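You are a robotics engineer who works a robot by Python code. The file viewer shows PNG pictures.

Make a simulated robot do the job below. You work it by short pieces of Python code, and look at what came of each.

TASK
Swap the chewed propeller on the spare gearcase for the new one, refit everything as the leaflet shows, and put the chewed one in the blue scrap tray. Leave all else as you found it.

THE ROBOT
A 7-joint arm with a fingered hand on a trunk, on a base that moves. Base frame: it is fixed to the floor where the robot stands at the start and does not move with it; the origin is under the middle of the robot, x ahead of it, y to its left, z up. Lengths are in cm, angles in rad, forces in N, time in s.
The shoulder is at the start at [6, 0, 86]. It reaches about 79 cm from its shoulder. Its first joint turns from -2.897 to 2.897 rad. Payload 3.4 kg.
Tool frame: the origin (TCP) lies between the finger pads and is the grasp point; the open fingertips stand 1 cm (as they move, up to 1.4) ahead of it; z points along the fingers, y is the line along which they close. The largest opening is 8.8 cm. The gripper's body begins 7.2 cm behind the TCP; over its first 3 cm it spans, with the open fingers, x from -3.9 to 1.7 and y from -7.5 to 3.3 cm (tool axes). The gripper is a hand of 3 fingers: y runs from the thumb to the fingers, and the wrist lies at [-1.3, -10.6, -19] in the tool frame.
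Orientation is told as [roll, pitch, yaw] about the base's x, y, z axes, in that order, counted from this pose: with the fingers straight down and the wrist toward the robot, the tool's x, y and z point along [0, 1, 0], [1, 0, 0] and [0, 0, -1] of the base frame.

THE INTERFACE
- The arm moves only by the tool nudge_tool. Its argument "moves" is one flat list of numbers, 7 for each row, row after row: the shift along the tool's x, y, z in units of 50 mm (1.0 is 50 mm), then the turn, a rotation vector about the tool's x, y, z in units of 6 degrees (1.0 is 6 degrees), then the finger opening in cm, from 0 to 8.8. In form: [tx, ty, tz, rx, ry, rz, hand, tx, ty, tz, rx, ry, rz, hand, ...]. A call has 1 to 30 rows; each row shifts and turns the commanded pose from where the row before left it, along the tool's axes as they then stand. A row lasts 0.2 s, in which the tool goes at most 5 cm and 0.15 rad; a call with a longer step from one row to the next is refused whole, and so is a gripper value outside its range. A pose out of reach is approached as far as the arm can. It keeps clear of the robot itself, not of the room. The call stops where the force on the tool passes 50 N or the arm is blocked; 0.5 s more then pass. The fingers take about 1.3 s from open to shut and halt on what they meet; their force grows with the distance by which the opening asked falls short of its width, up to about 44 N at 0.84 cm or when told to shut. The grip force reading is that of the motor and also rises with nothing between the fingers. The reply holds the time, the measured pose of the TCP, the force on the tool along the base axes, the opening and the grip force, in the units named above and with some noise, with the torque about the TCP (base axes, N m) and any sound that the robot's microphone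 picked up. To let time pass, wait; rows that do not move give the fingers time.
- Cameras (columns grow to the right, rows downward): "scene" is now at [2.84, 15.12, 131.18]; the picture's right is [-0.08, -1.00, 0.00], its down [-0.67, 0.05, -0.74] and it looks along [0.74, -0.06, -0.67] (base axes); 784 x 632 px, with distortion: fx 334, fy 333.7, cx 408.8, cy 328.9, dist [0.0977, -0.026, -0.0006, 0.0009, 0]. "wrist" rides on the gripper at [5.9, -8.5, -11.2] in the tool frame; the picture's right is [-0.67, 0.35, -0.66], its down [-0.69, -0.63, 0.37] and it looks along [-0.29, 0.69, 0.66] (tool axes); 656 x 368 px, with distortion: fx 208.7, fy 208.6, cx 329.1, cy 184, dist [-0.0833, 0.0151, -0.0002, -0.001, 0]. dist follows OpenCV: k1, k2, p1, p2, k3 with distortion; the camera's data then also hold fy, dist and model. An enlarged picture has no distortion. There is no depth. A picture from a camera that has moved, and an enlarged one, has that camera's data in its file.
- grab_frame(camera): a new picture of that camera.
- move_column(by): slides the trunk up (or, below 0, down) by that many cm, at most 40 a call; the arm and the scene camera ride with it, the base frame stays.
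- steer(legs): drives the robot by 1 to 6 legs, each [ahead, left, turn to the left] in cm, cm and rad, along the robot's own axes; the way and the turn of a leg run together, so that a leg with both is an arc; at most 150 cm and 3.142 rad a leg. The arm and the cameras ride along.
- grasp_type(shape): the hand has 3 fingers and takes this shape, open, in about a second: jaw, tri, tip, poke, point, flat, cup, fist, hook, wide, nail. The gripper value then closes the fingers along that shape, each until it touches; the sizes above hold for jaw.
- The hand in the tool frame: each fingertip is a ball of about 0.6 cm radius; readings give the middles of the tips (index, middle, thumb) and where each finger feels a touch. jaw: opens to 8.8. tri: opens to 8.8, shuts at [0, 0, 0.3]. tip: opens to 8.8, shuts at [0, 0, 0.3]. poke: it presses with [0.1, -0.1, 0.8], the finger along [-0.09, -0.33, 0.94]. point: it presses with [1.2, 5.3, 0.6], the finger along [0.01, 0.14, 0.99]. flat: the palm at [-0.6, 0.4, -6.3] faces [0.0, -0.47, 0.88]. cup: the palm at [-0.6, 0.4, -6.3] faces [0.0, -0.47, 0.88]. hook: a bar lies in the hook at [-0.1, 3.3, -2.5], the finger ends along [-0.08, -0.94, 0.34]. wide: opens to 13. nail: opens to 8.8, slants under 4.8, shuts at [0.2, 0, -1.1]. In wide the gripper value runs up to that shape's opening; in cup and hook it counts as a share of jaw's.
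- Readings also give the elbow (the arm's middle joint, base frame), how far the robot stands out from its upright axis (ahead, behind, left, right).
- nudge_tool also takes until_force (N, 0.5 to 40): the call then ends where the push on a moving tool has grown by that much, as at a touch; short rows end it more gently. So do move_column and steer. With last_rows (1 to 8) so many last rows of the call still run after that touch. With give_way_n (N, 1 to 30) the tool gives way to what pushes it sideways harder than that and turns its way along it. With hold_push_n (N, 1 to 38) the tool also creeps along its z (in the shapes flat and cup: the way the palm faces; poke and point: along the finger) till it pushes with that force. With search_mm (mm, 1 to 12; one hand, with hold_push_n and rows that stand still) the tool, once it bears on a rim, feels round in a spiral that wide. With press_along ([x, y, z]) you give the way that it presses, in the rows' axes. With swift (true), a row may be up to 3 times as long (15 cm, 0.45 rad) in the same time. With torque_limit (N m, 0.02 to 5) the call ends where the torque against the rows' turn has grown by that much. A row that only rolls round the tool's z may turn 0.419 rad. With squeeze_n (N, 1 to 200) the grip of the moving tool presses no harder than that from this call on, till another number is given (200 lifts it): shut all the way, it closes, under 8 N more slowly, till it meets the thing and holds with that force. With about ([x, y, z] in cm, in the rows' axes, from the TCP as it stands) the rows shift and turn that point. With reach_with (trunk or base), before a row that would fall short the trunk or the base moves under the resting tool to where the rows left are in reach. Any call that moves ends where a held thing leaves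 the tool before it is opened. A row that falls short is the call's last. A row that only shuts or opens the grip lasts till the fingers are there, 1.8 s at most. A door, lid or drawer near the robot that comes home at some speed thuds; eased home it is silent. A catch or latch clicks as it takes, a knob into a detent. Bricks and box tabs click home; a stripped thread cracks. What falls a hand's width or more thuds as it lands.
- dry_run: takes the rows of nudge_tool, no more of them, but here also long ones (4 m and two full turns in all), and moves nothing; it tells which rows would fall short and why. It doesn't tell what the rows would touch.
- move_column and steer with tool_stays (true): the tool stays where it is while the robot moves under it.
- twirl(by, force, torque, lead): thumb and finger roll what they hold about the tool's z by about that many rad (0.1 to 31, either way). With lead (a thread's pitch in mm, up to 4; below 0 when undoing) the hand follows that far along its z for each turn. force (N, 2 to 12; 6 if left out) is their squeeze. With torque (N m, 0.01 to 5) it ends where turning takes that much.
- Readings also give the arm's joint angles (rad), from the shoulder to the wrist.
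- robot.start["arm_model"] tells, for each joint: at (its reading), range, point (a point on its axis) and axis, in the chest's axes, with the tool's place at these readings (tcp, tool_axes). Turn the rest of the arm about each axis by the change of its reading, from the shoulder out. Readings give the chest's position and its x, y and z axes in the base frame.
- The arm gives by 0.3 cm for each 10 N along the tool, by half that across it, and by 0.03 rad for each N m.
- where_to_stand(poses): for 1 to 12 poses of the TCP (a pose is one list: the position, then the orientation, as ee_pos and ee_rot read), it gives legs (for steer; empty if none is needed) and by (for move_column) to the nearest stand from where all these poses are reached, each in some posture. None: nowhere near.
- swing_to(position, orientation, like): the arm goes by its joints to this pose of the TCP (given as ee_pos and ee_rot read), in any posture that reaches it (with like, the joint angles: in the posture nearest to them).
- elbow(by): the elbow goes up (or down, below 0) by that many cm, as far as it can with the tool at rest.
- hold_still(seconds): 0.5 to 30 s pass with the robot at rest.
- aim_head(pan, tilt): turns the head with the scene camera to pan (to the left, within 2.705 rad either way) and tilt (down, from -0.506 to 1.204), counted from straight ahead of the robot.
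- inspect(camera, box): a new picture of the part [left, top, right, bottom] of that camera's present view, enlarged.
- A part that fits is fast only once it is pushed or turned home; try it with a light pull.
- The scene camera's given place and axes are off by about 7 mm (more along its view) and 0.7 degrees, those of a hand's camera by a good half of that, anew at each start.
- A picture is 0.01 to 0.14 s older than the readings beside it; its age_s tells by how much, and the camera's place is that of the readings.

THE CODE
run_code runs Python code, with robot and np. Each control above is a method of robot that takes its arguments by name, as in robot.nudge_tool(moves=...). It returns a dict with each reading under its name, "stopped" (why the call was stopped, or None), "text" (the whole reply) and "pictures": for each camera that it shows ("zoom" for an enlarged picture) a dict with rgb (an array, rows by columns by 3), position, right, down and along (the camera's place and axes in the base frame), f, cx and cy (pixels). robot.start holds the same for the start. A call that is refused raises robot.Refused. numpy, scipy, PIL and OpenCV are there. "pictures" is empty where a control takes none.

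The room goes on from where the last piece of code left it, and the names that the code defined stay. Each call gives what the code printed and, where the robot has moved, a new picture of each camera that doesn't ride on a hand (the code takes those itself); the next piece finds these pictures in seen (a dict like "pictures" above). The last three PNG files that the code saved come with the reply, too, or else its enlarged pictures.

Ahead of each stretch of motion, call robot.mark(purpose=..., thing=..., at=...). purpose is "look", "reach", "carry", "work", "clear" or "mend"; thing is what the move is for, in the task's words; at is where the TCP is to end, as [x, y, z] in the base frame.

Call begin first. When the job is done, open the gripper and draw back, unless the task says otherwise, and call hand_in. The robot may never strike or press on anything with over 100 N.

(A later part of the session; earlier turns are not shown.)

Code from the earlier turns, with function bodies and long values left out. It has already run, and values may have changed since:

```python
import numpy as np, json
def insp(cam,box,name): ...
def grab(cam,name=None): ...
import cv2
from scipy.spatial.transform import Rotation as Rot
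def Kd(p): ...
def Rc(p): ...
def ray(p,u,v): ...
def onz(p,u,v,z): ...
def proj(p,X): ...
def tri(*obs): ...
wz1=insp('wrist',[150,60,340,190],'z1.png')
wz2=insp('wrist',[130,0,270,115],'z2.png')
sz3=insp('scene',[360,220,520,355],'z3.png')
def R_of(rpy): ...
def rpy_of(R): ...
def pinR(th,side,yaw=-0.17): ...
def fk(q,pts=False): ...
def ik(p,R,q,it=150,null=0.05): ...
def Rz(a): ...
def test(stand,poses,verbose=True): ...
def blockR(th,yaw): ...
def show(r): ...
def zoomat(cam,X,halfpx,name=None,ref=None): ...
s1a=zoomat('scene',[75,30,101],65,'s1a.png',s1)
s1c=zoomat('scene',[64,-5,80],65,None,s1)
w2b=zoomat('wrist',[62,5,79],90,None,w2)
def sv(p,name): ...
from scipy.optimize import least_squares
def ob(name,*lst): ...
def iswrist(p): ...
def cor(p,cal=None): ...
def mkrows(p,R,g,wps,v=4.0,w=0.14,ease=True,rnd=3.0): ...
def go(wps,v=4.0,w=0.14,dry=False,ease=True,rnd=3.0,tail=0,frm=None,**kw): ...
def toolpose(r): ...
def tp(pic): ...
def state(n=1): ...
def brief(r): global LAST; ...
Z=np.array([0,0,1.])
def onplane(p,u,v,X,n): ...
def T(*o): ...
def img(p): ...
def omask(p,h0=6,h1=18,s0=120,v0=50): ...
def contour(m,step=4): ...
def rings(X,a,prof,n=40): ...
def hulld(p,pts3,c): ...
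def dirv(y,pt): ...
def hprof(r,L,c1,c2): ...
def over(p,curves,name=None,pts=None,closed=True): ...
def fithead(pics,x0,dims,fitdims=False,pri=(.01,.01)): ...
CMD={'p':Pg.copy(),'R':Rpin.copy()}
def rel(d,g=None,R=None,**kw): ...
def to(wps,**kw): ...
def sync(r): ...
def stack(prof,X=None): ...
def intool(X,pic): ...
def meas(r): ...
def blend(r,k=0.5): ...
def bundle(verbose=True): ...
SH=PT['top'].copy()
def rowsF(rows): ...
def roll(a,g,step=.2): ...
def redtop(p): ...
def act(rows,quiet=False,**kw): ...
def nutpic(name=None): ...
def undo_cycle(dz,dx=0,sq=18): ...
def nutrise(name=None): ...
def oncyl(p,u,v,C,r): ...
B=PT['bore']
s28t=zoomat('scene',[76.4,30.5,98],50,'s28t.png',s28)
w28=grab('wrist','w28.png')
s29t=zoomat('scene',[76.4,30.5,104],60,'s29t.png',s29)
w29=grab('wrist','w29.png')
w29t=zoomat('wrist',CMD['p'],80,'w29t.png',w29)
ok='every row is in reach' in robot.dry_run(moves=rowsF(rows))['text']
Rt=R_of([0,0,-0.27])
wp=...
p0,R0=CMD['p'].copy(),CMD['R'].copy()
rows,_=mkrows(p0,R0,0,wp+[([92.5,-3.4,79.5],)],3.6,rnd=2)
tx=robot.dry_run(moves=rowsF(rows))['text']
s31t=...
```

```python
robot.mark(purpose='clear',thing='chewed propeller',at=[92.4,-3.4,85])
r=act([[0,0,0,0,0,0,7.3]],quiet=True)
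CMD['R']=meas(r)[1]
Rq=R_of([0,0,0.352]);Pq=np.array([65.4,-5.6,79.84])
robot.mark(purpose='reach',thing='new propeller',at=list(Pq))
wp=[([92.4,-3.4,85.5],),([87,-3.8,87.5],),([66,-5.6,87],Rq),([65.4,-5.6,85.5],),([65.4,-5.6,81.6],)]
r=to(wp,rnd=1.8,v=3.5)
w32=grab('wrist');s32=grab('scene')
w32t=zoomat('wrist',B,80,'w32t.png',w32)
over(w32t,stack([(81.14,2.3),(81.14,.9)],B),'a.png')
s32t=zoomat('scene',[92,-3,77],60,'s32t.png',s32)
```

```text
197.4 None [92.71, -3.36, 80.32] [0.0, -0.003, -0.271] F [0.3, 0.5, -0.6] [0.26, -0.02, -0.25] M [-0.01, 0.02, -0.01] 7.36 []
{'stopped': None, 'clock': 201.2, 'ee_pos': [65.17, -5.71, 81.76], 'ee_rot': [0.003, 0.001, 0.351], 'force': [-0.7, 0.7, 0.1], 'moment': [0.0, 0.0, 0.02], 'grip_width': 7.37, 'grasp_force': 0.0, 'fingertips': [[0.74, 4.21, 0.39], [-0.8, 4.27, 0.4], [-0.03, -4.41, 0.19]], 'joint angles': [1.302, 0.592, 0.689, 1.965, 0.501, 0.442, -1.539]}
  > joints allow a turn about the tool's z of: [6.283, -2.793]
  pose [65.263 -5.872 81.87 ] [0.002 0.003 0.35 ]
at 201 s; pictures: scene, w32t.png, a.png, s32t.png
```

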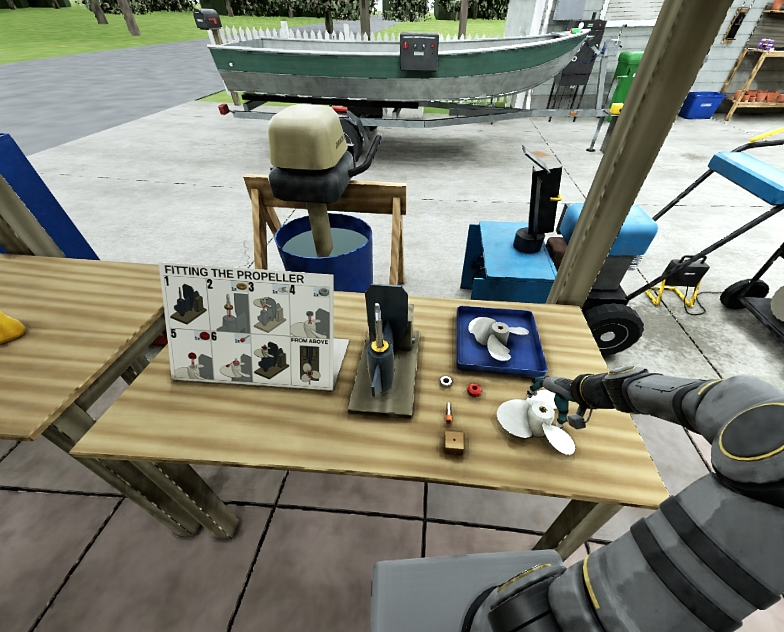

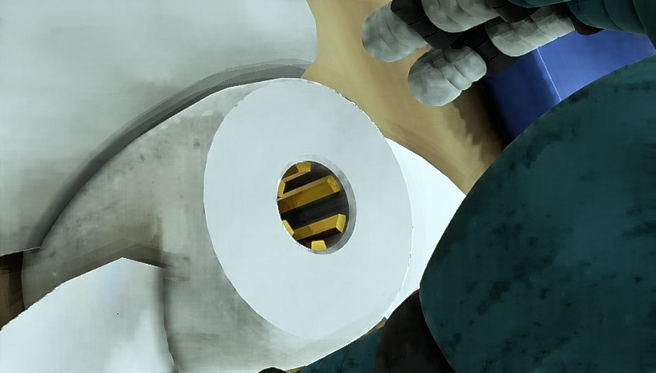

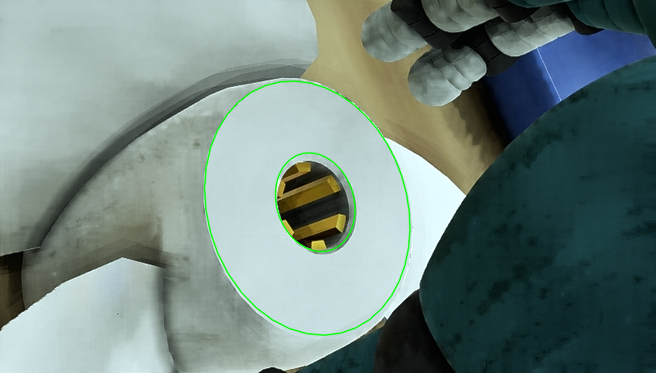

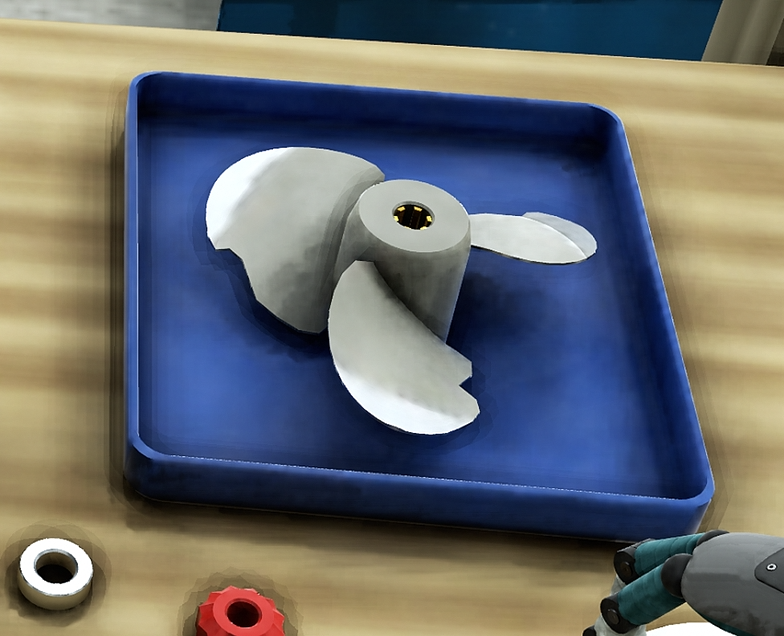

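```python
blend(r,0.8)
r=to([([65.46,-5.6,79.86],Rq,6.8)],v=0.55,until_force=3,ease=False)
robot.mark(purpose='carry',thing='new propeller',at=[76.3,30.6,112])
r=act([[0,0,0,0,0,0,0]],squeeze_n=32)
w33=grab('wrist');w33t=zoomat('wrist',CMD['p'],80,'w33t.png',w33)
w33z=zoomat('wrist',B,28,'w33z.png',w33)
```

```text
{'stopped': None, 'clock': 202.6, 'ee_pos': [65.76, -5.29, 79.85], 'ee_rot': [0.003, 0.001, 0.351], 'force': [-1.2, 0.7, -0.2], 'moment': [-0.01, 0.0, 0.0], 'grip_width': 6.79, 'grasp_force': 0.1, 'fingertips': [[0.71, 3.88, 0.31], [-0.81, 3.98, 0.42], [-0.05, -4.05, 0.36]], 'joint angles': [1.279, 0.658, 0.679, 1.96, 0.492, 0.386, -1.557]}
  > joints allow a turn about the tool's z of: [6.283, -2.618]
  pose [65.67  -5.411 79.801] [0.005 0.002 0.35 ]
{'stopped': None, 'clock': 203.9, 'ee_pos': [65.78, -5.29, 79.86], 'ee_rot': [0.003, 0.003, 0.351], 'force': [0.6, 0.1, 0.0], 'moment': [0.02, 0.05, 0.02], 'grip_width': 4.89, 'grasp_force': 32.3, 'fingertips': [[0.66, 2.81, 0.28], [-0.76, 2.84, 0.41], [-0.1, -3.35, 0.31]], 'joint angles': [1.279, 0.656, 0.679, 1.958, 0.492, 0.386, -1.557]}
  > mean force: [0.49, -0.11, 0.16]
  > touch: [[0.68, 2.44, 0.2], [-0.84, 2.4, 0.36], [-0.08, -3.01, 0.36]]
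  > joints allow a turn about the tool's z of: [6.283, -2.618]
  pose [65.688 -5.426 79.81 ] [0.005 0.002 0.349]
at 204 s; pictures: scene, w33t.png, w33z.png
```

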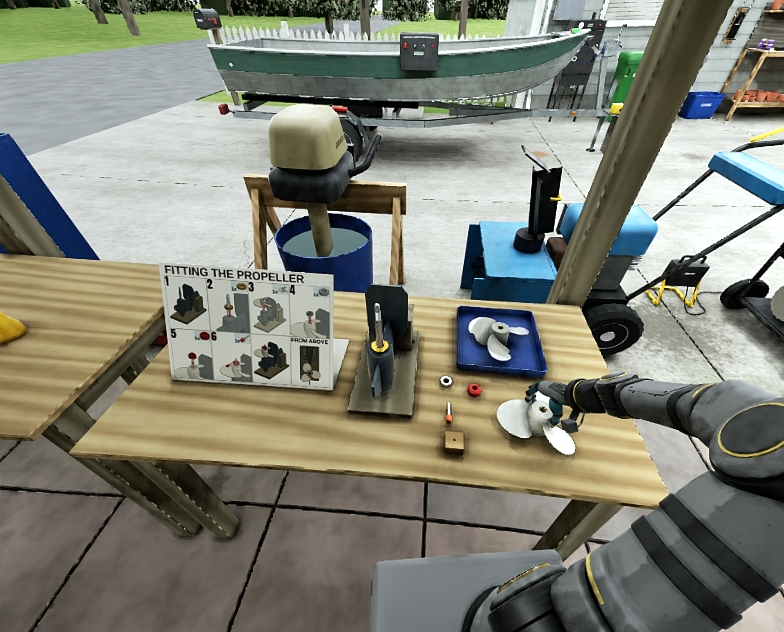

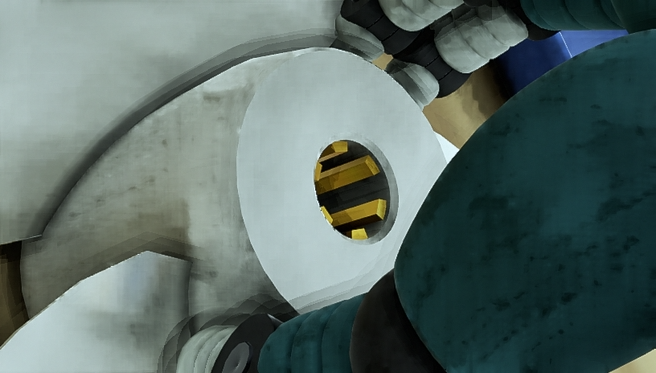

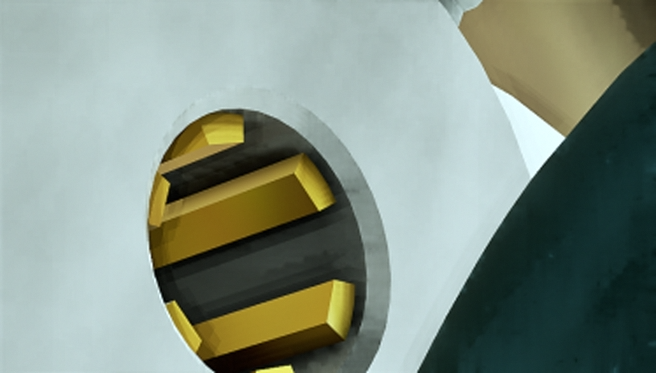

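```python
CMD['p']=np.array([65.65,-5.45,79.84]);CMD['R']=R_of([0.004,0.002,0.35])
Rp=R_of([0,0,1.19])
wp=[([65.65,-5.45,88],),([70,8,106],R_of([0,0,.8])),([74,18,112.4],R_of([0,0,1.05])),([76.3,30.6,112.6],Rp),([76.3,30.6,111.3],)]
to(wp,dry=True,v=3.6,rnd=2)
r=to(wp,v=3.6,rnd=2)
w34=grab('wrist','w34.png');w34t=zoomat('wrist',CMD['p'],80,'w34t.png',w34)
s34=grab('scene');s34t=zoomat('scene',[76.4,30.5,107],45,'s34t.png',s34)
```

```text
19 every row is in reach
fingertips at the last pose, as now bent (base frame): [[76.3, 33.7, 110.7], [77.7, 33.1, 110.7], [74.8, 27.7, 110.8]]
{'stopped': None, 'clock': 208.4, 'ee_pos': [76.03, 30.87, 110.81], 'ee_rot': [-0.004, 0.004, 1.189], 'force': [0.5, -0.1, -4.6], 'moment': [-0.01, -0.02, -0.01], 'grip_width': 3.68, 'grasp_force': 32.1, 'fingertips': [[0.77, 2.67, 0.3], [-0.65, 2.68, 0.32], [0.01, -3.3, 0.33]], 'joint angles': [0.253, 0.648, 0.829, 0.857, -0.003, 1.346, -0.84]}
  > touch: [[0.77, 2.53, 0.31], [-0.67, 2.35, 0.36], [0.1, -2.88, 0.28]]
  > joints allow a turn about the tool's z of: [2.094, -0.175]
  pose [ 76.027  30.722 110.848] [-0.005  0.004  1.188]
at 208 s; pictures: scene, w34.png, w34t.png, s34t.png
```

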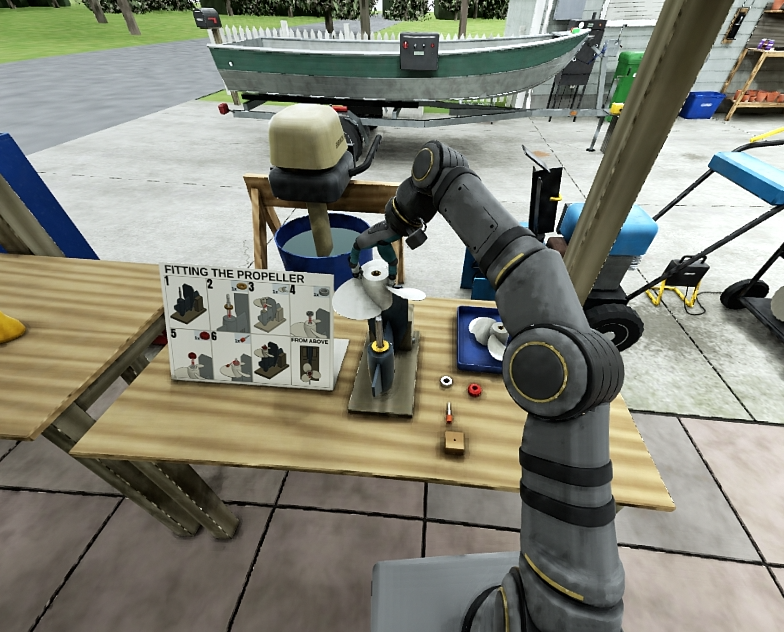

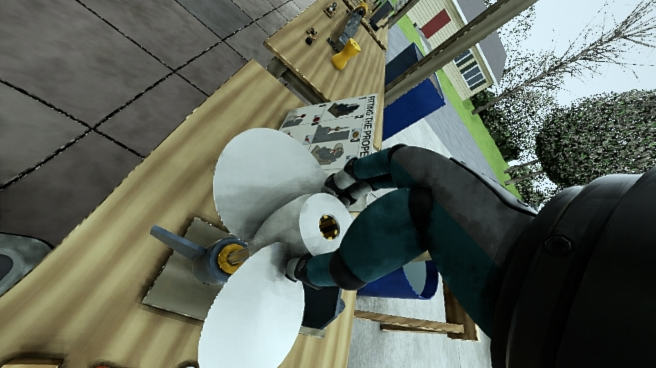

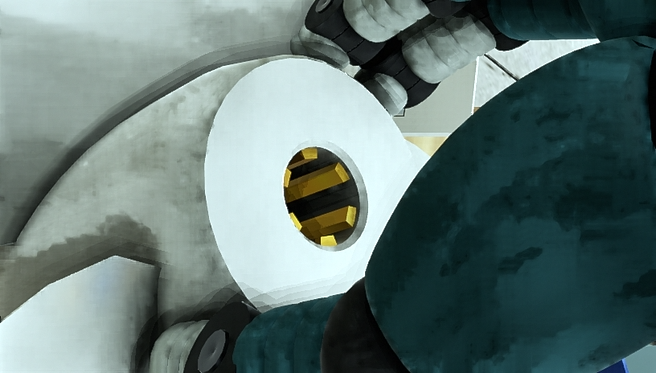

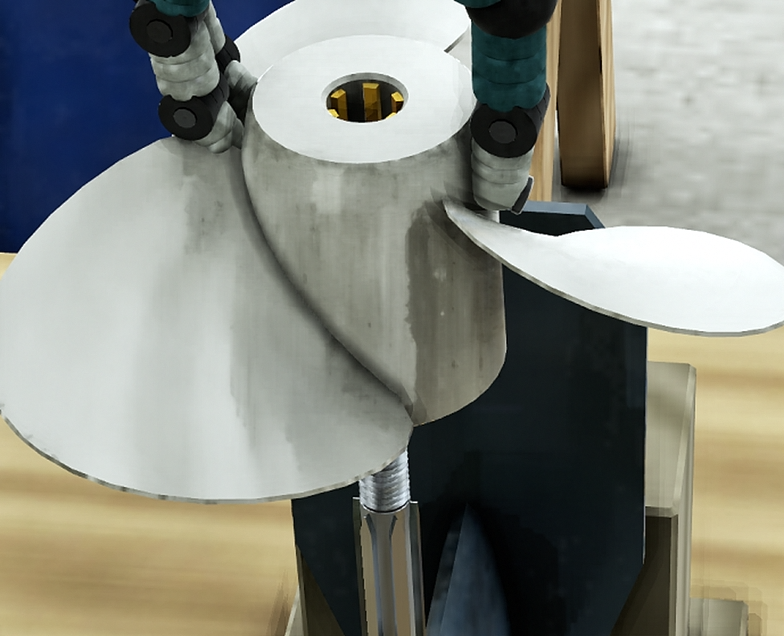

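```python
def ringd(p,X,a,s,r,pts):
    c=proj(cor(p),rings(X,a,[(s,r)],240)[0]);pts=np.array(pts,float)
    out=[]
    for q in pts:
        i=np.argmin(((c-q)**2).sum(1));t=c[(i+1)%240]-c[i-1];t/=np.linalg.norm(t);d=q-c[i];out.append(t[0]*d[1]-t[1]*d[0])
    return np.array(out)
def fitprop(obs,X0,extra=None):
    def res(x):
        a=np.array([x[3],x[4],1.])
        return np.concatenate([ringd(p,x[:3],a,s,r,pts) for p,s,r,pts in obs]+[x[3:5]/.05])
    s=least_squares(res,np.r_[X0,0,0],x_scale=.1,diff_step=1e-4);return s.x,np.abs(s.fun).mean()
# bottom radius from the old propeller while seated / new on the bench
for rb in (2.6,2.7,2.8):
    print(rb,ringd(s1c,B,Z,-7,rb,[(305,433),(340,440),(375,436),(398,421)]).round(1),ringd(s1a,[SH[0],SH[1],99.95],Z,-7,rb,[(466,497),(455,515),(430,531),(402,540)]).round(1))
obsN=[(s34t,0,2.3,[(253,97),(475,102),(365,163),(365,35),(290,146),(440,147)]),(s34t,-7,2.75,[(506,350),(495,382),(470,405),(440,420),(415,426)]),
      (w34t,0,2.3,[(205,165),(230,82),(290,57),(350,78),(215,240),(245,297)])]
xN,e=fitprop(obsN,[76.1,30.6,112.1]);print(xN,e,'bottom',xN[:2]-7*xN[3:5])
obsO=[(s29t,0,2.3,[(272,32),(446,35),(360,78),(300,65),(420,66)]),(s29t,-7,2.75,[(465,225),(456,251),(430,271),(395,283)]),
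      (w29t,0,2.3,[(251,165),(275,86),(330,59),(385,78),(262,235),(300,303)])]
xO,e=fitprop(obsO,[76.3,30.6,113.4]);print(xO,e,'bottom',xO[:2]-7*xO[3:5])
def teeth(p,X,pts):
    return [round(float(np.degrees(np.arctan2(*(onplane(p,u,v,X-[0,0,.2],Z)-X)[1::-1]))%60),1) for u,v in pts]
print(teeth(w34t,xN[:3],[(309,153),(343,172),(350,216),(328,241),(294,220),(287,178)]),teeth(w29t,xO[:3],[(355,152),(386,173),(393,216),(371,239),(339,217),(332,175)]))
over(s34t,rings(xN[:3],[xN[3],xN[4],1],[(0,2.3),(-7,2.75),(-7,.6)])+stack([(104.59,.32)]),'a.png')
over(w34t,rings(xN[:3],[xN[3],xN[4],1],[(0,2.3),(0,.9),(-7,2.75)]),'b.png')
w34b=zoomat('wrist',[76.3,30.6,100],60,None,w34)
over(w34b,rings(xN[:3],[xN[3],xN[4],1],[(-7,2.75)])+stack([(92.95,2.0),(92.35,2.0)]),'c.png')
```

```text
2.6 [1.3 0.8 2.7 6.1] [6.6 4.6 2.1 1.6]
2.7 [-0.9 -1.6 -0.2  2.9] [ 3.5  1.9 -0.1 -0.5]
2.8 [-3.1 -4.  -3.1 -0.4] [ 0.4 -0.8 -2.3 -2.5]
[ 75.821  30.433 112.215  -0.048   0.005] 1.4678599509193886 bottom [76.16  30.397]
[ 76.305  30.525 113.309  -0.03    0.001] 1.6914962792695734 bottom [76.516 30.519]
[52.7, 47.3, 47.7, 52.2, 51.6, 54.3] [43.8, 45.4, 49.0, 55.1, 52.5, 47.0]
at 208 s; pictures: a.png, b.png, c.png
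```

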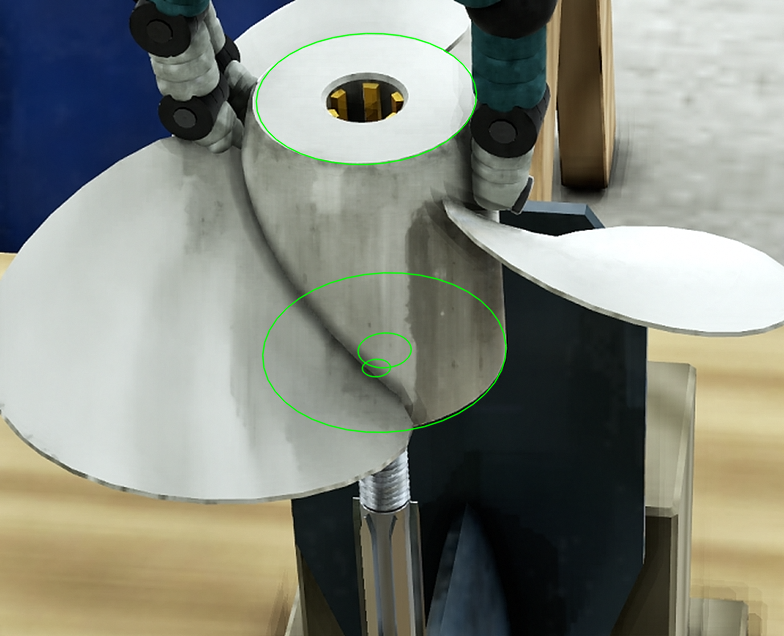

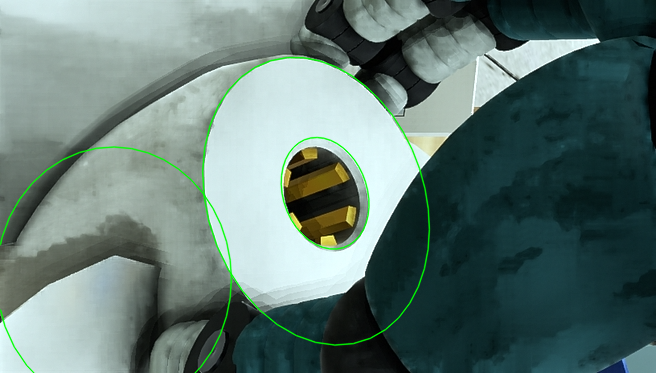

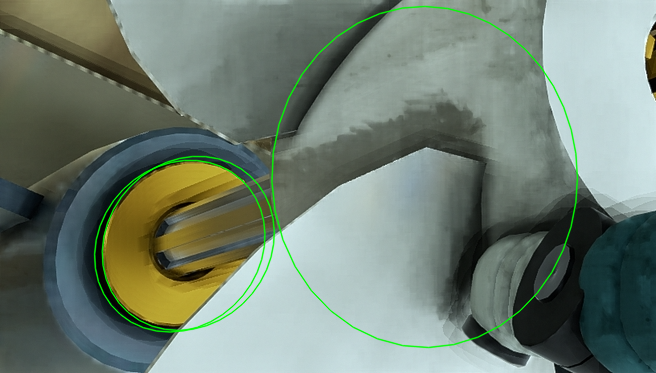

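```python
o33=[(w33t,0,2.3,[(237,160),(262,75),(320,47),(380,68),(247,228),(280,293)])]
for rb in (2.7,2.75):
  for h in (6.9,7.0):
    def res(x): return np.r_[ringd(w33t,x,Z,0,2.3,o33[0][3]),ringd(w33t,x,Z,0,.9,[(313,180),(345,136),(385,165),(398,210),(366,246),(330,228)])]
    s=least_squares(res,B,x_scale=.1,diff_step=1e-4)
    print(rb,h,s.x,np.abs(s.fun).mean().round(2),ringd(w33t,s.x,Z,-h,rb,[(22,250),(20,275),(26,305)]).round(1))
obsN2=obsN+[(w34b,-7,2.75,[(272,160),(271,190),(277,222)]),(w34t,0,.9,[(282,188),(314,141),(355,168),(368,212),(336,251),(299,232)]),(s34t,0,.9,[(322,97),(409,100),(365,73),(365,123)])]
xN,e=fitprop(obsN2,[76.1,30.6,112.1]);print(xN,e,'bottom',xN[:2]-7*xN[3:5],intool(xN[:3],w34))
print(intool(xO[:3],w29))
# wrist pose check against the washer
def resw(x): return ringd(w34b,[x[0],x[1],92.95],Z,0,1.95,[(104,245),(125,190),(190,159),(118,300),(175,326)])
s=least_squares(resw,SH[:2],x_scale=.1);print(s.x,s.fun)
print(onplane(w34b,206,237,[0,0,92.95],Z))
over(s31t,stack([(92.95,1.95),(92.95,.9),(92.35,1.95),(104.59,.32)]),'a.png')
```

```text
2.7 6.9 [65.225 -5.512 81.284] 2.07 [-4.4 -3.5 -4.9]
2.7 7.0 [65.225 -5.512 81.284] 2.07 [-6.3 -5.5 -7.1]
2.75 6.9 [65.225 -5.512 81.284] 2.07 [-7.  -6.1 -7.6]
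2.75 7.0 [65.225 -5.512 81.284] 2.07 [-8.9 -8.2 -9.8]
[ 75.846  30.426 112.187  -0.046   0.003] 1.2818772008581654 bottom [76.165 30.403] [ 0.05  -0.347 -1.338]
[ 0.005 -0.049 -1.123]
[76.287 30.623] [-1.198  1.312 -1.546  0.547 -1.017]
[76.625 30.75  92.95 ]
at 208 s; pictures: a.png
```

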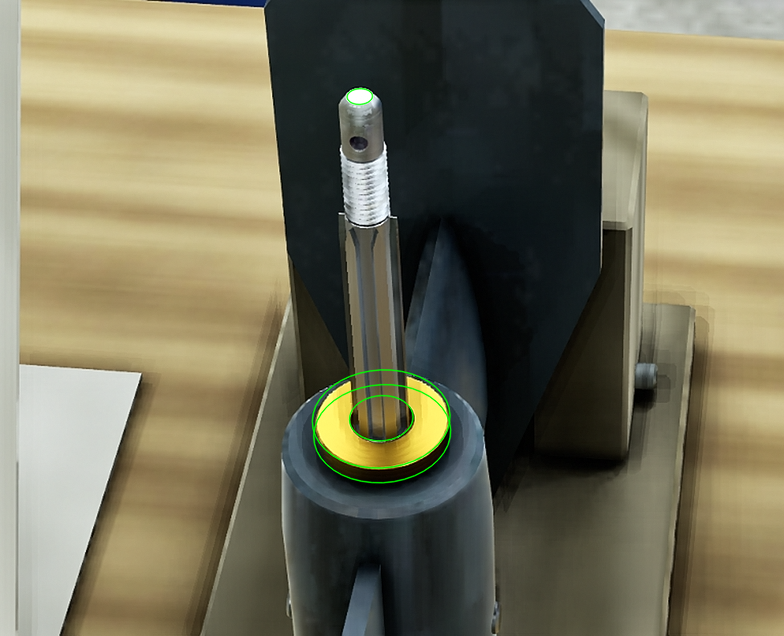

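```python
Rr=Rot.from_rotvec([0,0.015,0]).as_matrix()@CMD['R']
robot.mark(purpose='carry',thing='new propeller',at=[76.45,30.9,98.7])
r=rel([0.42,0.15,-0.15],R=Rr,v=0.4)
w35=grab('wrist');w35t=zoomat('wrist',toolpose(r)[0],80,'w35t.png',w35)
s35=grab('scene');s35t=zoomat('scene',[76.4,30.5,107],45,'s35t.png',s35)
w35b=zoomat('wrist',[76.3,30.6,100],60,None,w35)
def shift(pa,pb,box):
    x0,y0,x1,y1=box;a=cv2.cvtColor(img(pa),cv2.COLOR_RGB2GRAY)[y0:y1,x0:x1];b=cv2.cvtColor(img(pb),cv2.COLOR_RGB2GRAY)
    m=cv2.matchTemplate(b,a,cv2.TM_CCOEFF_NORMED);_,v,_,(x,y)=cv2.minMaxLoc(m)
    f=lambda l,c,r:(l-r)/(2*(l-2*c+r))
    dx=f(*m[y,x-1:x+2]) if 0<x<m.shape[1]-1 else 0;dy=f(*m[y-1:y+2,x]) if 0<y<m.shape[0]-1 else 0
    return np.array([x+dx-x0,y+dy-y0]),round(v,3)
print(shift(s34t,s35t,(310,60,420,135)),shift(s34t,s35t,(420,340,520,430)),shift(s34t,s35t,(340,505,440,600)))
over(w35b,stack([(92.95,1.95)]),'c.png')
```

```text
{'stopped': None, 'clock': 210.1, 'ee_pos': [76.49, 31.09, 110.74], 'ee_rot': [0.011, 0.011, 1.194], 'force': [-0.3, -0.3, -3.9], 'moment': [0.01, 0.0, 0.0], 'grip_width': 3.68, 'grasp_force': 31.5, 'fingertips': [[0.77, 2.67, 0.3], [-0.72, 2.75, 0.28], [0.01, -3.3, 0.33]], 'joint angles': [0.208, 0.695, 0.815, 0.777, -0.023, 1.389, -0.833]}
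  > touch: [[0.82, 2.54, 0.11], [-0.75, 2.4, 0.37], [-0.01, -2.84, 0.38]]
  > joints allow a turn about the tool's z of: [2.094, -0.175]
  pose [ 76.421  30.942 110.827] [0.01  0.01  1.195]
(array([-10.967,  -6.499], dtype=float32), 0.978) (array([-10.967,  -6.043], dtype=float32), 0.99) (array([-0.039,  0.058], dtype=float32), 0.994)
at 210 s; pictures: scene, w35t.png, s35t.png, c.png
```

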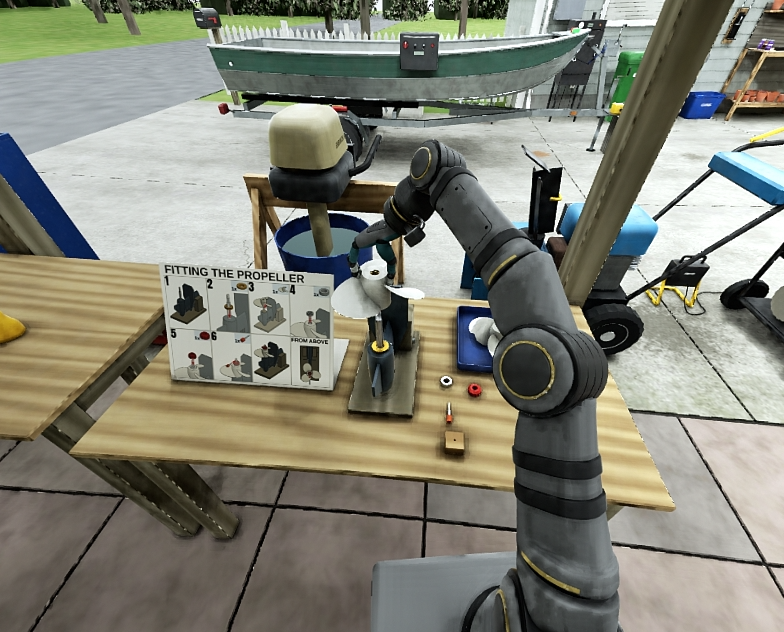

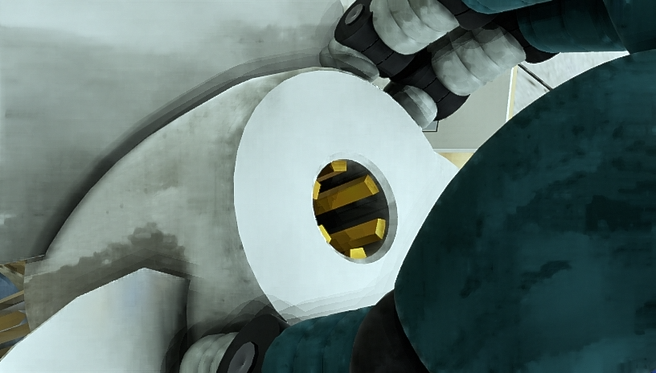

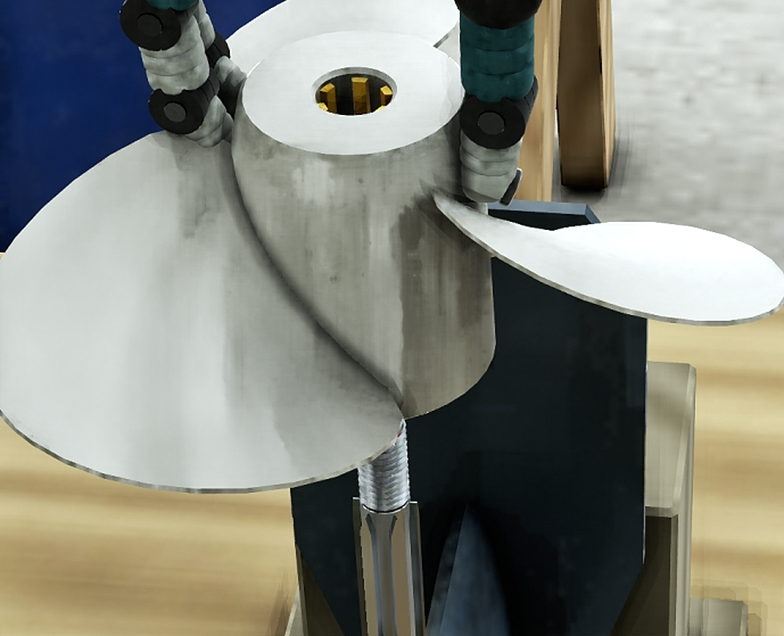

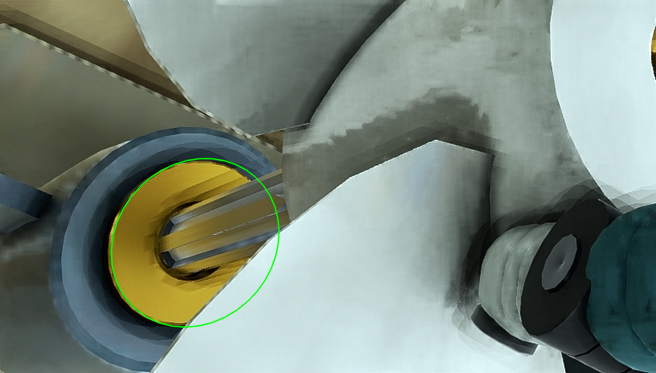

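```python
r=rel([0,0,-5.8],v=0.6,until_force=8)
s36=grab('scene');s36t=zoomat('scene',[76.4,30.5,101],50,'s36t.png',s36)
w36=grab('wrist');w36t=zoomat('wrist',toolpose(r)[0],80,'w36t.png',w36)
```

```text
{'stopped': "stopped in row 8: the force on the tool changed by as much as was asked; the commanded pose now lies on the row's line, as far along as the tool got", 'clock': 212.3, 'ee_pos': [76.35, 31.01, 108.52], 'ee_rot': [0.011, 0.012, 1.194], 'force': [0.7, -0.3, -2.0], 'moment': [-0.07, 0.02, -0.01], 'grip_width': 3.68, 'grasp_force': 32.4, 'fingertips': [[0.73, 2.57, 0.31], [-0.72, 2.75, 0.28], [-0.14, -3.18, 0.21]], 'joint angles': [0.265, 0.663, 0.824, 0.918, 0.005, 1.295, -0.86]}
  > touch: [[0.77, 2.53, 0.15], [-0.83, 2.41, 0.32], [-0.09, -2.86, 0.34]]
  > joints allow a turn about the tool's z of: [2.269, -0.349]
  > stopped in row 8: the force on the tool changed by as much as was asked; the commanded pose now lies on the row's line, as far along as the tool got
  pose [ 76.378  30.844 108.463] [0.011 0.011 1.195]
at 212 s; pictures: scene, s36t.png, w36t.png
```

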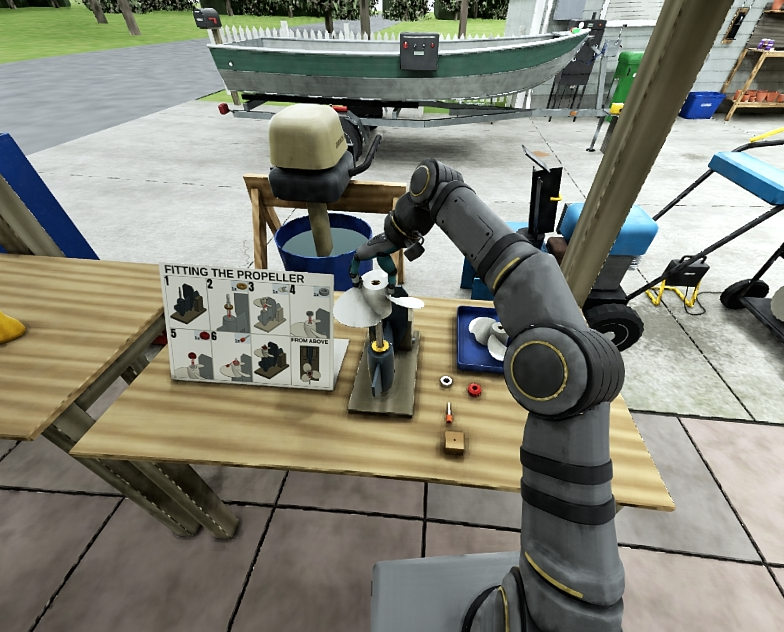

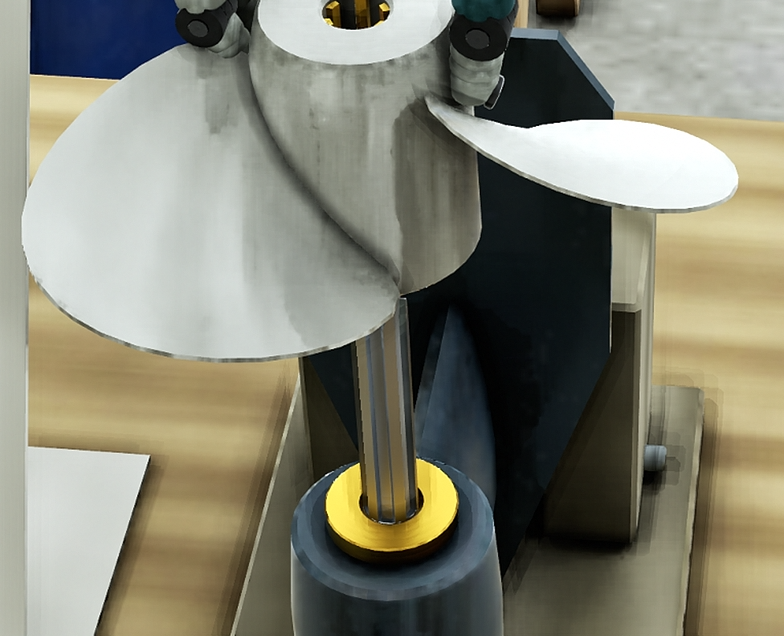

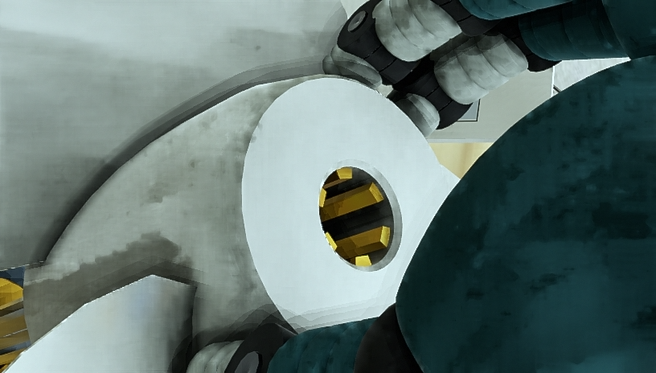

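```python
s36u=zoomat('scene',[76.4,30.5,106],45,'s36u.png',s36)
def edge(p,y,x0,x1):
    g=img(p).astype(float).mean(2)[y-1:y+2,x0:x1].mean(0);d=np.abs(np.diff(g));i=np.argmax(d[1:-1])+1
    return x0+i+.5+(d[i+1]-d[i-1])/(d[i-1]+d[i]+d[i+1])
def lat(p,u,v):
    # signed distance between the pixel's ray and the shaft's axis (right positive), and the height there
    o,w=ray(cor(p),u,v);n=np.cross(w,Z);n/=np.linalg.norm(n);t=((SH-o)[:2]@w[:2])/(w[:2]@w[:2]);return round(float((o-SH)@n),3),round(float(o[2]+t*w[2]),2)
for y in (180,200,215): u=edge(s36t,y,465,495);print('new',u,lat(s36t,u,y))
for y in (270,290,305): u=edge(s28t,y,468,490);print('old',u,lat(s28t,u,y))
for y in (440,470,490): u=edge(s1a,y,455,475);print('old seated',u,lat(s1a,u,y))
for y in (330,370,420): print('shaft',lat(s36t,edge(s36t,y,400,425),y),lat(s36t,edge(s36t,y+20,345,366),y+20))
```

```text
new 478.2850393700787 (2.772, 104.4)
new 479.7186411149826 (2.794, 103.75)
new 480.765306122449 (2.809, 103.25)
old 477.037170263789 (2.779, 98.49)
old 477.73191278493556 (2.782, 97.75)
old 478.6705069124424 (2.796, 97.19)
old seated 463.4362389023406 (2.754, 94.84)
old seated 465.3027777777778 (2.783, 93.7)
old seated 465.59134615384613 (2.773, 92.92)
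shaft (0.794, 99.33) (-0.632, 98.73)
shaft (0.539, 97.89) (-0.631, 97.25)
shaft (0.544, 96.01) (-0.648, 95.36)
at 212 s; pictures: s36u.png
```

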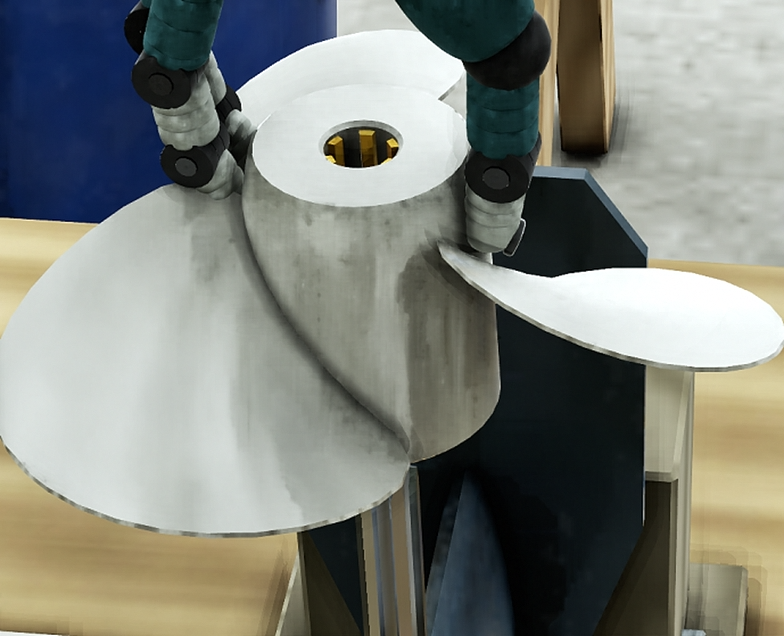

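```python
def refine(p,curve,half=5,n=None,keep=None):
    """snap projected curve points to the strongest edge along the normal"""
    g=cv2.GaussianBlur(img(p).astype('float32'),(0,0),0.8);c=proj(cor(p),curve);out=[]
    from scipy.ndimage import map_coordinates
    for i in range(len(c)):
        if keep is not None and not keep(c[i]): continue
        t=c[(i+1)%len(c)]-c[i-1];t/=np.linalg.norm(t);nn=np.array([-t[1],t[0]]);s=np.arange(-half,half+.01,.25);P_=c[i]+np.outer(s,nn)
        v=np.stack([map_coordinates(g[...,k],[P_[:,1],P_[:,0]],order=1,mode='nearest') for k in range(3)],1)
        d=np.linalg.norm(v[4:]-v[:-4],axis=1);j=np.argmax(d)
        if d[j]>6 and 0<j<len(d)-1: out.append(P_[j+2])
    return np.array(out)
def fit2(sp,wp,X0,wb=None,name=None):
    x=np.r_[X0,0,0]
    for it,half in enumerate((12,6,3)):
        a=np.array([x[3],x[4],1.]);ob_=[]
        cb=proj(cor(sp),x[:3]-7*a)[0]
        ob_.append((sp,0,2.33,refine(sp,rings(x[:3],a,[(0,2.33)],40)[0],half)))
        ob_.append((sp,-7,2.78,refine(sp,rings(x[:3],a,[(-7,2.78)],80)[0],half,keep=lambda c:c[0]>cb[0]+35 and c[1]>cb[1]+5)))
        ct=proj(cor(wp),x[:3])[0]
        ob_.append((wp,0,2.33,refine(wp,rings(x[:3],a,[(0,2.33)],40)[0],half,keep=lambda c:c[0]<ct[0]-20 and c[1]<ct[1]+80)))
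        ob_.append((wp,0,.9,refine(wp,rings(x[:3],a,[(0,.9)],30)[0],min(half,4),keep=lambda c:c[0]<ct[0]-20))) if it else None
        s=least_squares(lambda y:np.concatenate([ringd(p,y[:3],[y[3],y[4],1],s_,r_,pts) for p,s_,r_,pts in ob_ if len(pts)]+[y[3:5]/.05]),x,x_scale=.1,diff_step=1e-4,loss='soft_l1');x=s.x
    if name:
        a=np.array([x[3],x[4],1.]);over(sp,rings(x[:3],a,[(0,2.33),(-7,2.78)]),name+'s.png',np.vstack([ob_[0][3],ob_[1][3]]));over(wp,rings(x[:3],a,[(0,2.33),(0,.9),(-7,2.78)]),name+'w.png',ob_[2][3])
    print(x,'bottom',x[:2]-7*x[3:5],np.abs(s.fun).mean().round(2));return x
fit2(s28t,w28,[76.33,30.6,104.4])
fit2(s29t,w29t,[76.3,30.55,113.3])
x=fit2(s36u,w36t,[76.25,30.6,109.85],name='a')
```

```text
[ 76.17   30.556 104.419  -0.026  -0.006] bottom [76.35  30.598] 0.54
[ 76.383  30.555 113.279  -0.034   0.001] bottom [76.621 30.55 ] 0.59
[ 76.501  30.667 109.691  -0.021   0.013] bottom [76.645 30.575] 0.91
at 212 s; pictures: as.png, aw.png
```

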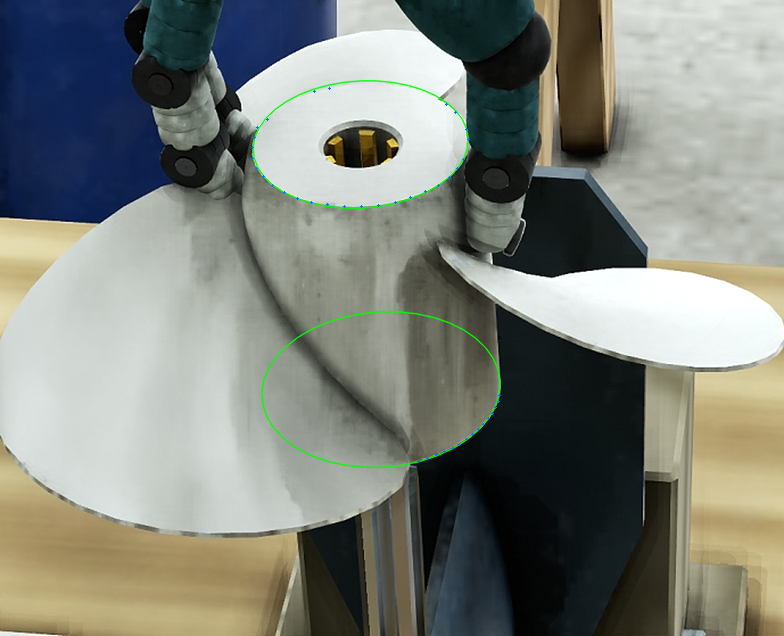

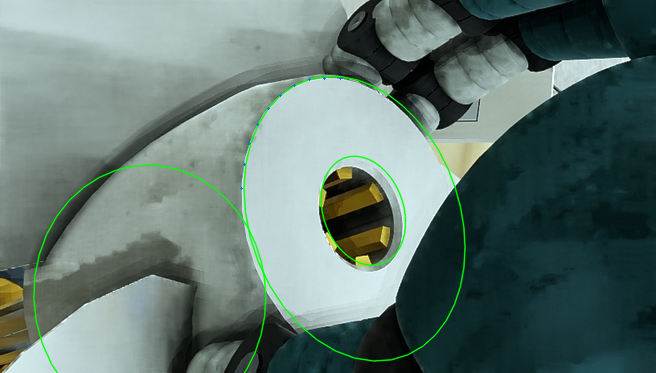

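```python
robot.mark(purpose='work',thing='new propeller',at=[76.4,30.9,98.65])
r=robot.nudge_tool(moves=[0,0,0,0,0,0,0]*3,hold_push_n=8,search_mm=2);brief(r)
CMD['p'],CMD['R']=meas(r)
s37=grab('scene');s37t=zoomat('scene',[76.4,30.5,100],55,'s37t.png',s37)
w37=grab('wrist');w37t=zoomat('wrist',toolpose(r)[0],80,'w37t.png',w37)
```

```text
{'stopped': None, 'clock': 223.0, 'ee_pos': [76.24, 31.12, 100.35], 'ee_rot': [0.007, -0.013, 1.202], 'force': [-0.3, -0.5, -4.5], 'moment': [-0.02, 0.05, 0.03], 'grip_width': 3.65, 'grasp_force': 31.8, 'fingertips': [[0.73, 2.57, 0.31], [-0.81, 2.72, 0.41], [-0.14, -3.18, 0.21]], 'joint angles': [0.389, 0.649, 0.845, 1.251, 0.07, 1.019, -0.983]}
  > mean force: [-0.58, -0.42, -2.73]
  > touch: [[0.68, 2.56, 0.17], [-0.87, 2.37, 0.37], [-0.1, -2.87, 0.22]]
  > joints allow a turn about the tool's z of: [2.618, -0.698]
  > the tool went since the first touch: [-0.11, -0.03, -8.04]
  pose [ 76.257  30.876 100.439] [ 0.007 -0.013  1.202]
at 223 s; pictures: scene, s37t.png, w37t.png
```

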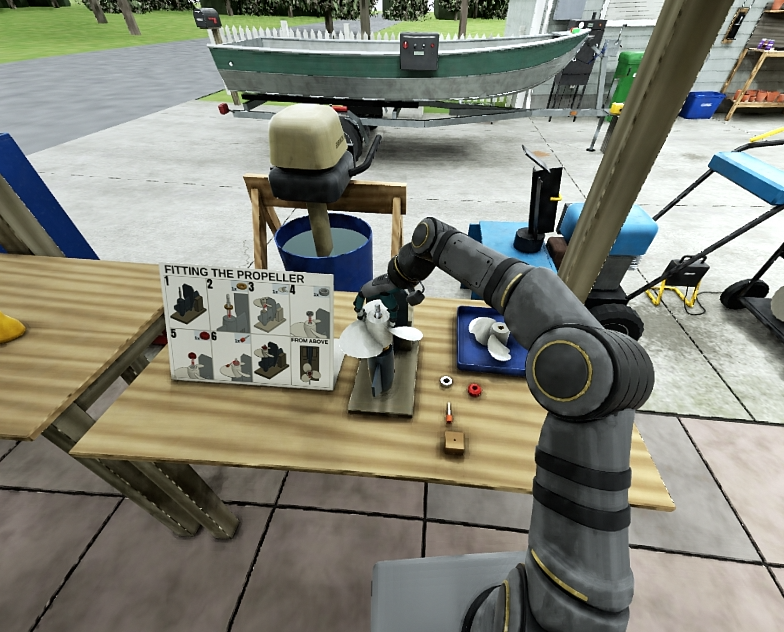

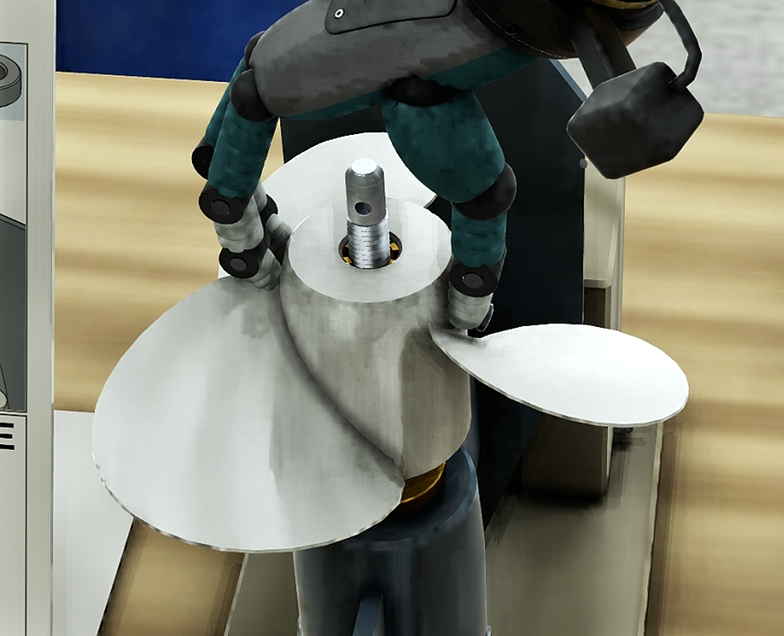

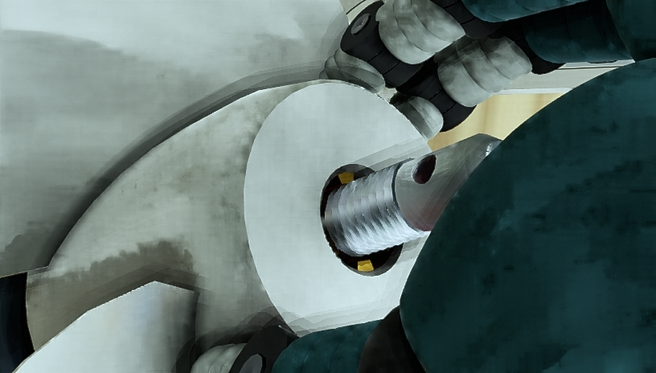

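```python
r=rel([0,0,-2.3],v=0.4,until_force=9,ease=False)
s38=grab('scene');s38t=zoomat('scene',[76.4,30.5,101],40,None,s38)
over(s38t,stack([(99.95,2.33),(92.95,2.78)]),'a.png')
```

```text
{'stopped': "stopped in row 6: the force on the tool changed by as much as was asked; the commanded pose now lies on the row's line, as far along as the tool got", 'clock': 225.0, 'ee_pos': [76.19, 31.1, 98.63], 'ee_rot': [0.003, -0.01, 1.201], 'force': [1.0, -0.7, -1.2], 'moment': [-0.05, 0.0, 0.01], 'grip_width': 3.65, 'grasp_force': 31.6, 'fingertips': [[0.73, 2.57, 0.31], [-0.81, 2.72, 0.41], [-0.14, -3.18, 0.21]], 'joint angles': [0.396, 0.656, 0.841, 1.299, 0.07, 0.97, -1.0]}
  > touch: [[0.73, 2.45, 0.28], [-0.79, 2.47, 0.43], [-0.11, -2.88, 0.33]]
  > joints allow a turn about the tool's z of: [2.618, -0.698]
  > stopped in row 6: the force on the tool changed by as much as was asked; the commanded pose now lies on the row's line, as far along as the tool got
  pose [76.186 31.006 98.897] [ 0.003 -0.011  1.201]
at 225 s; pictures: scene, a.png
```

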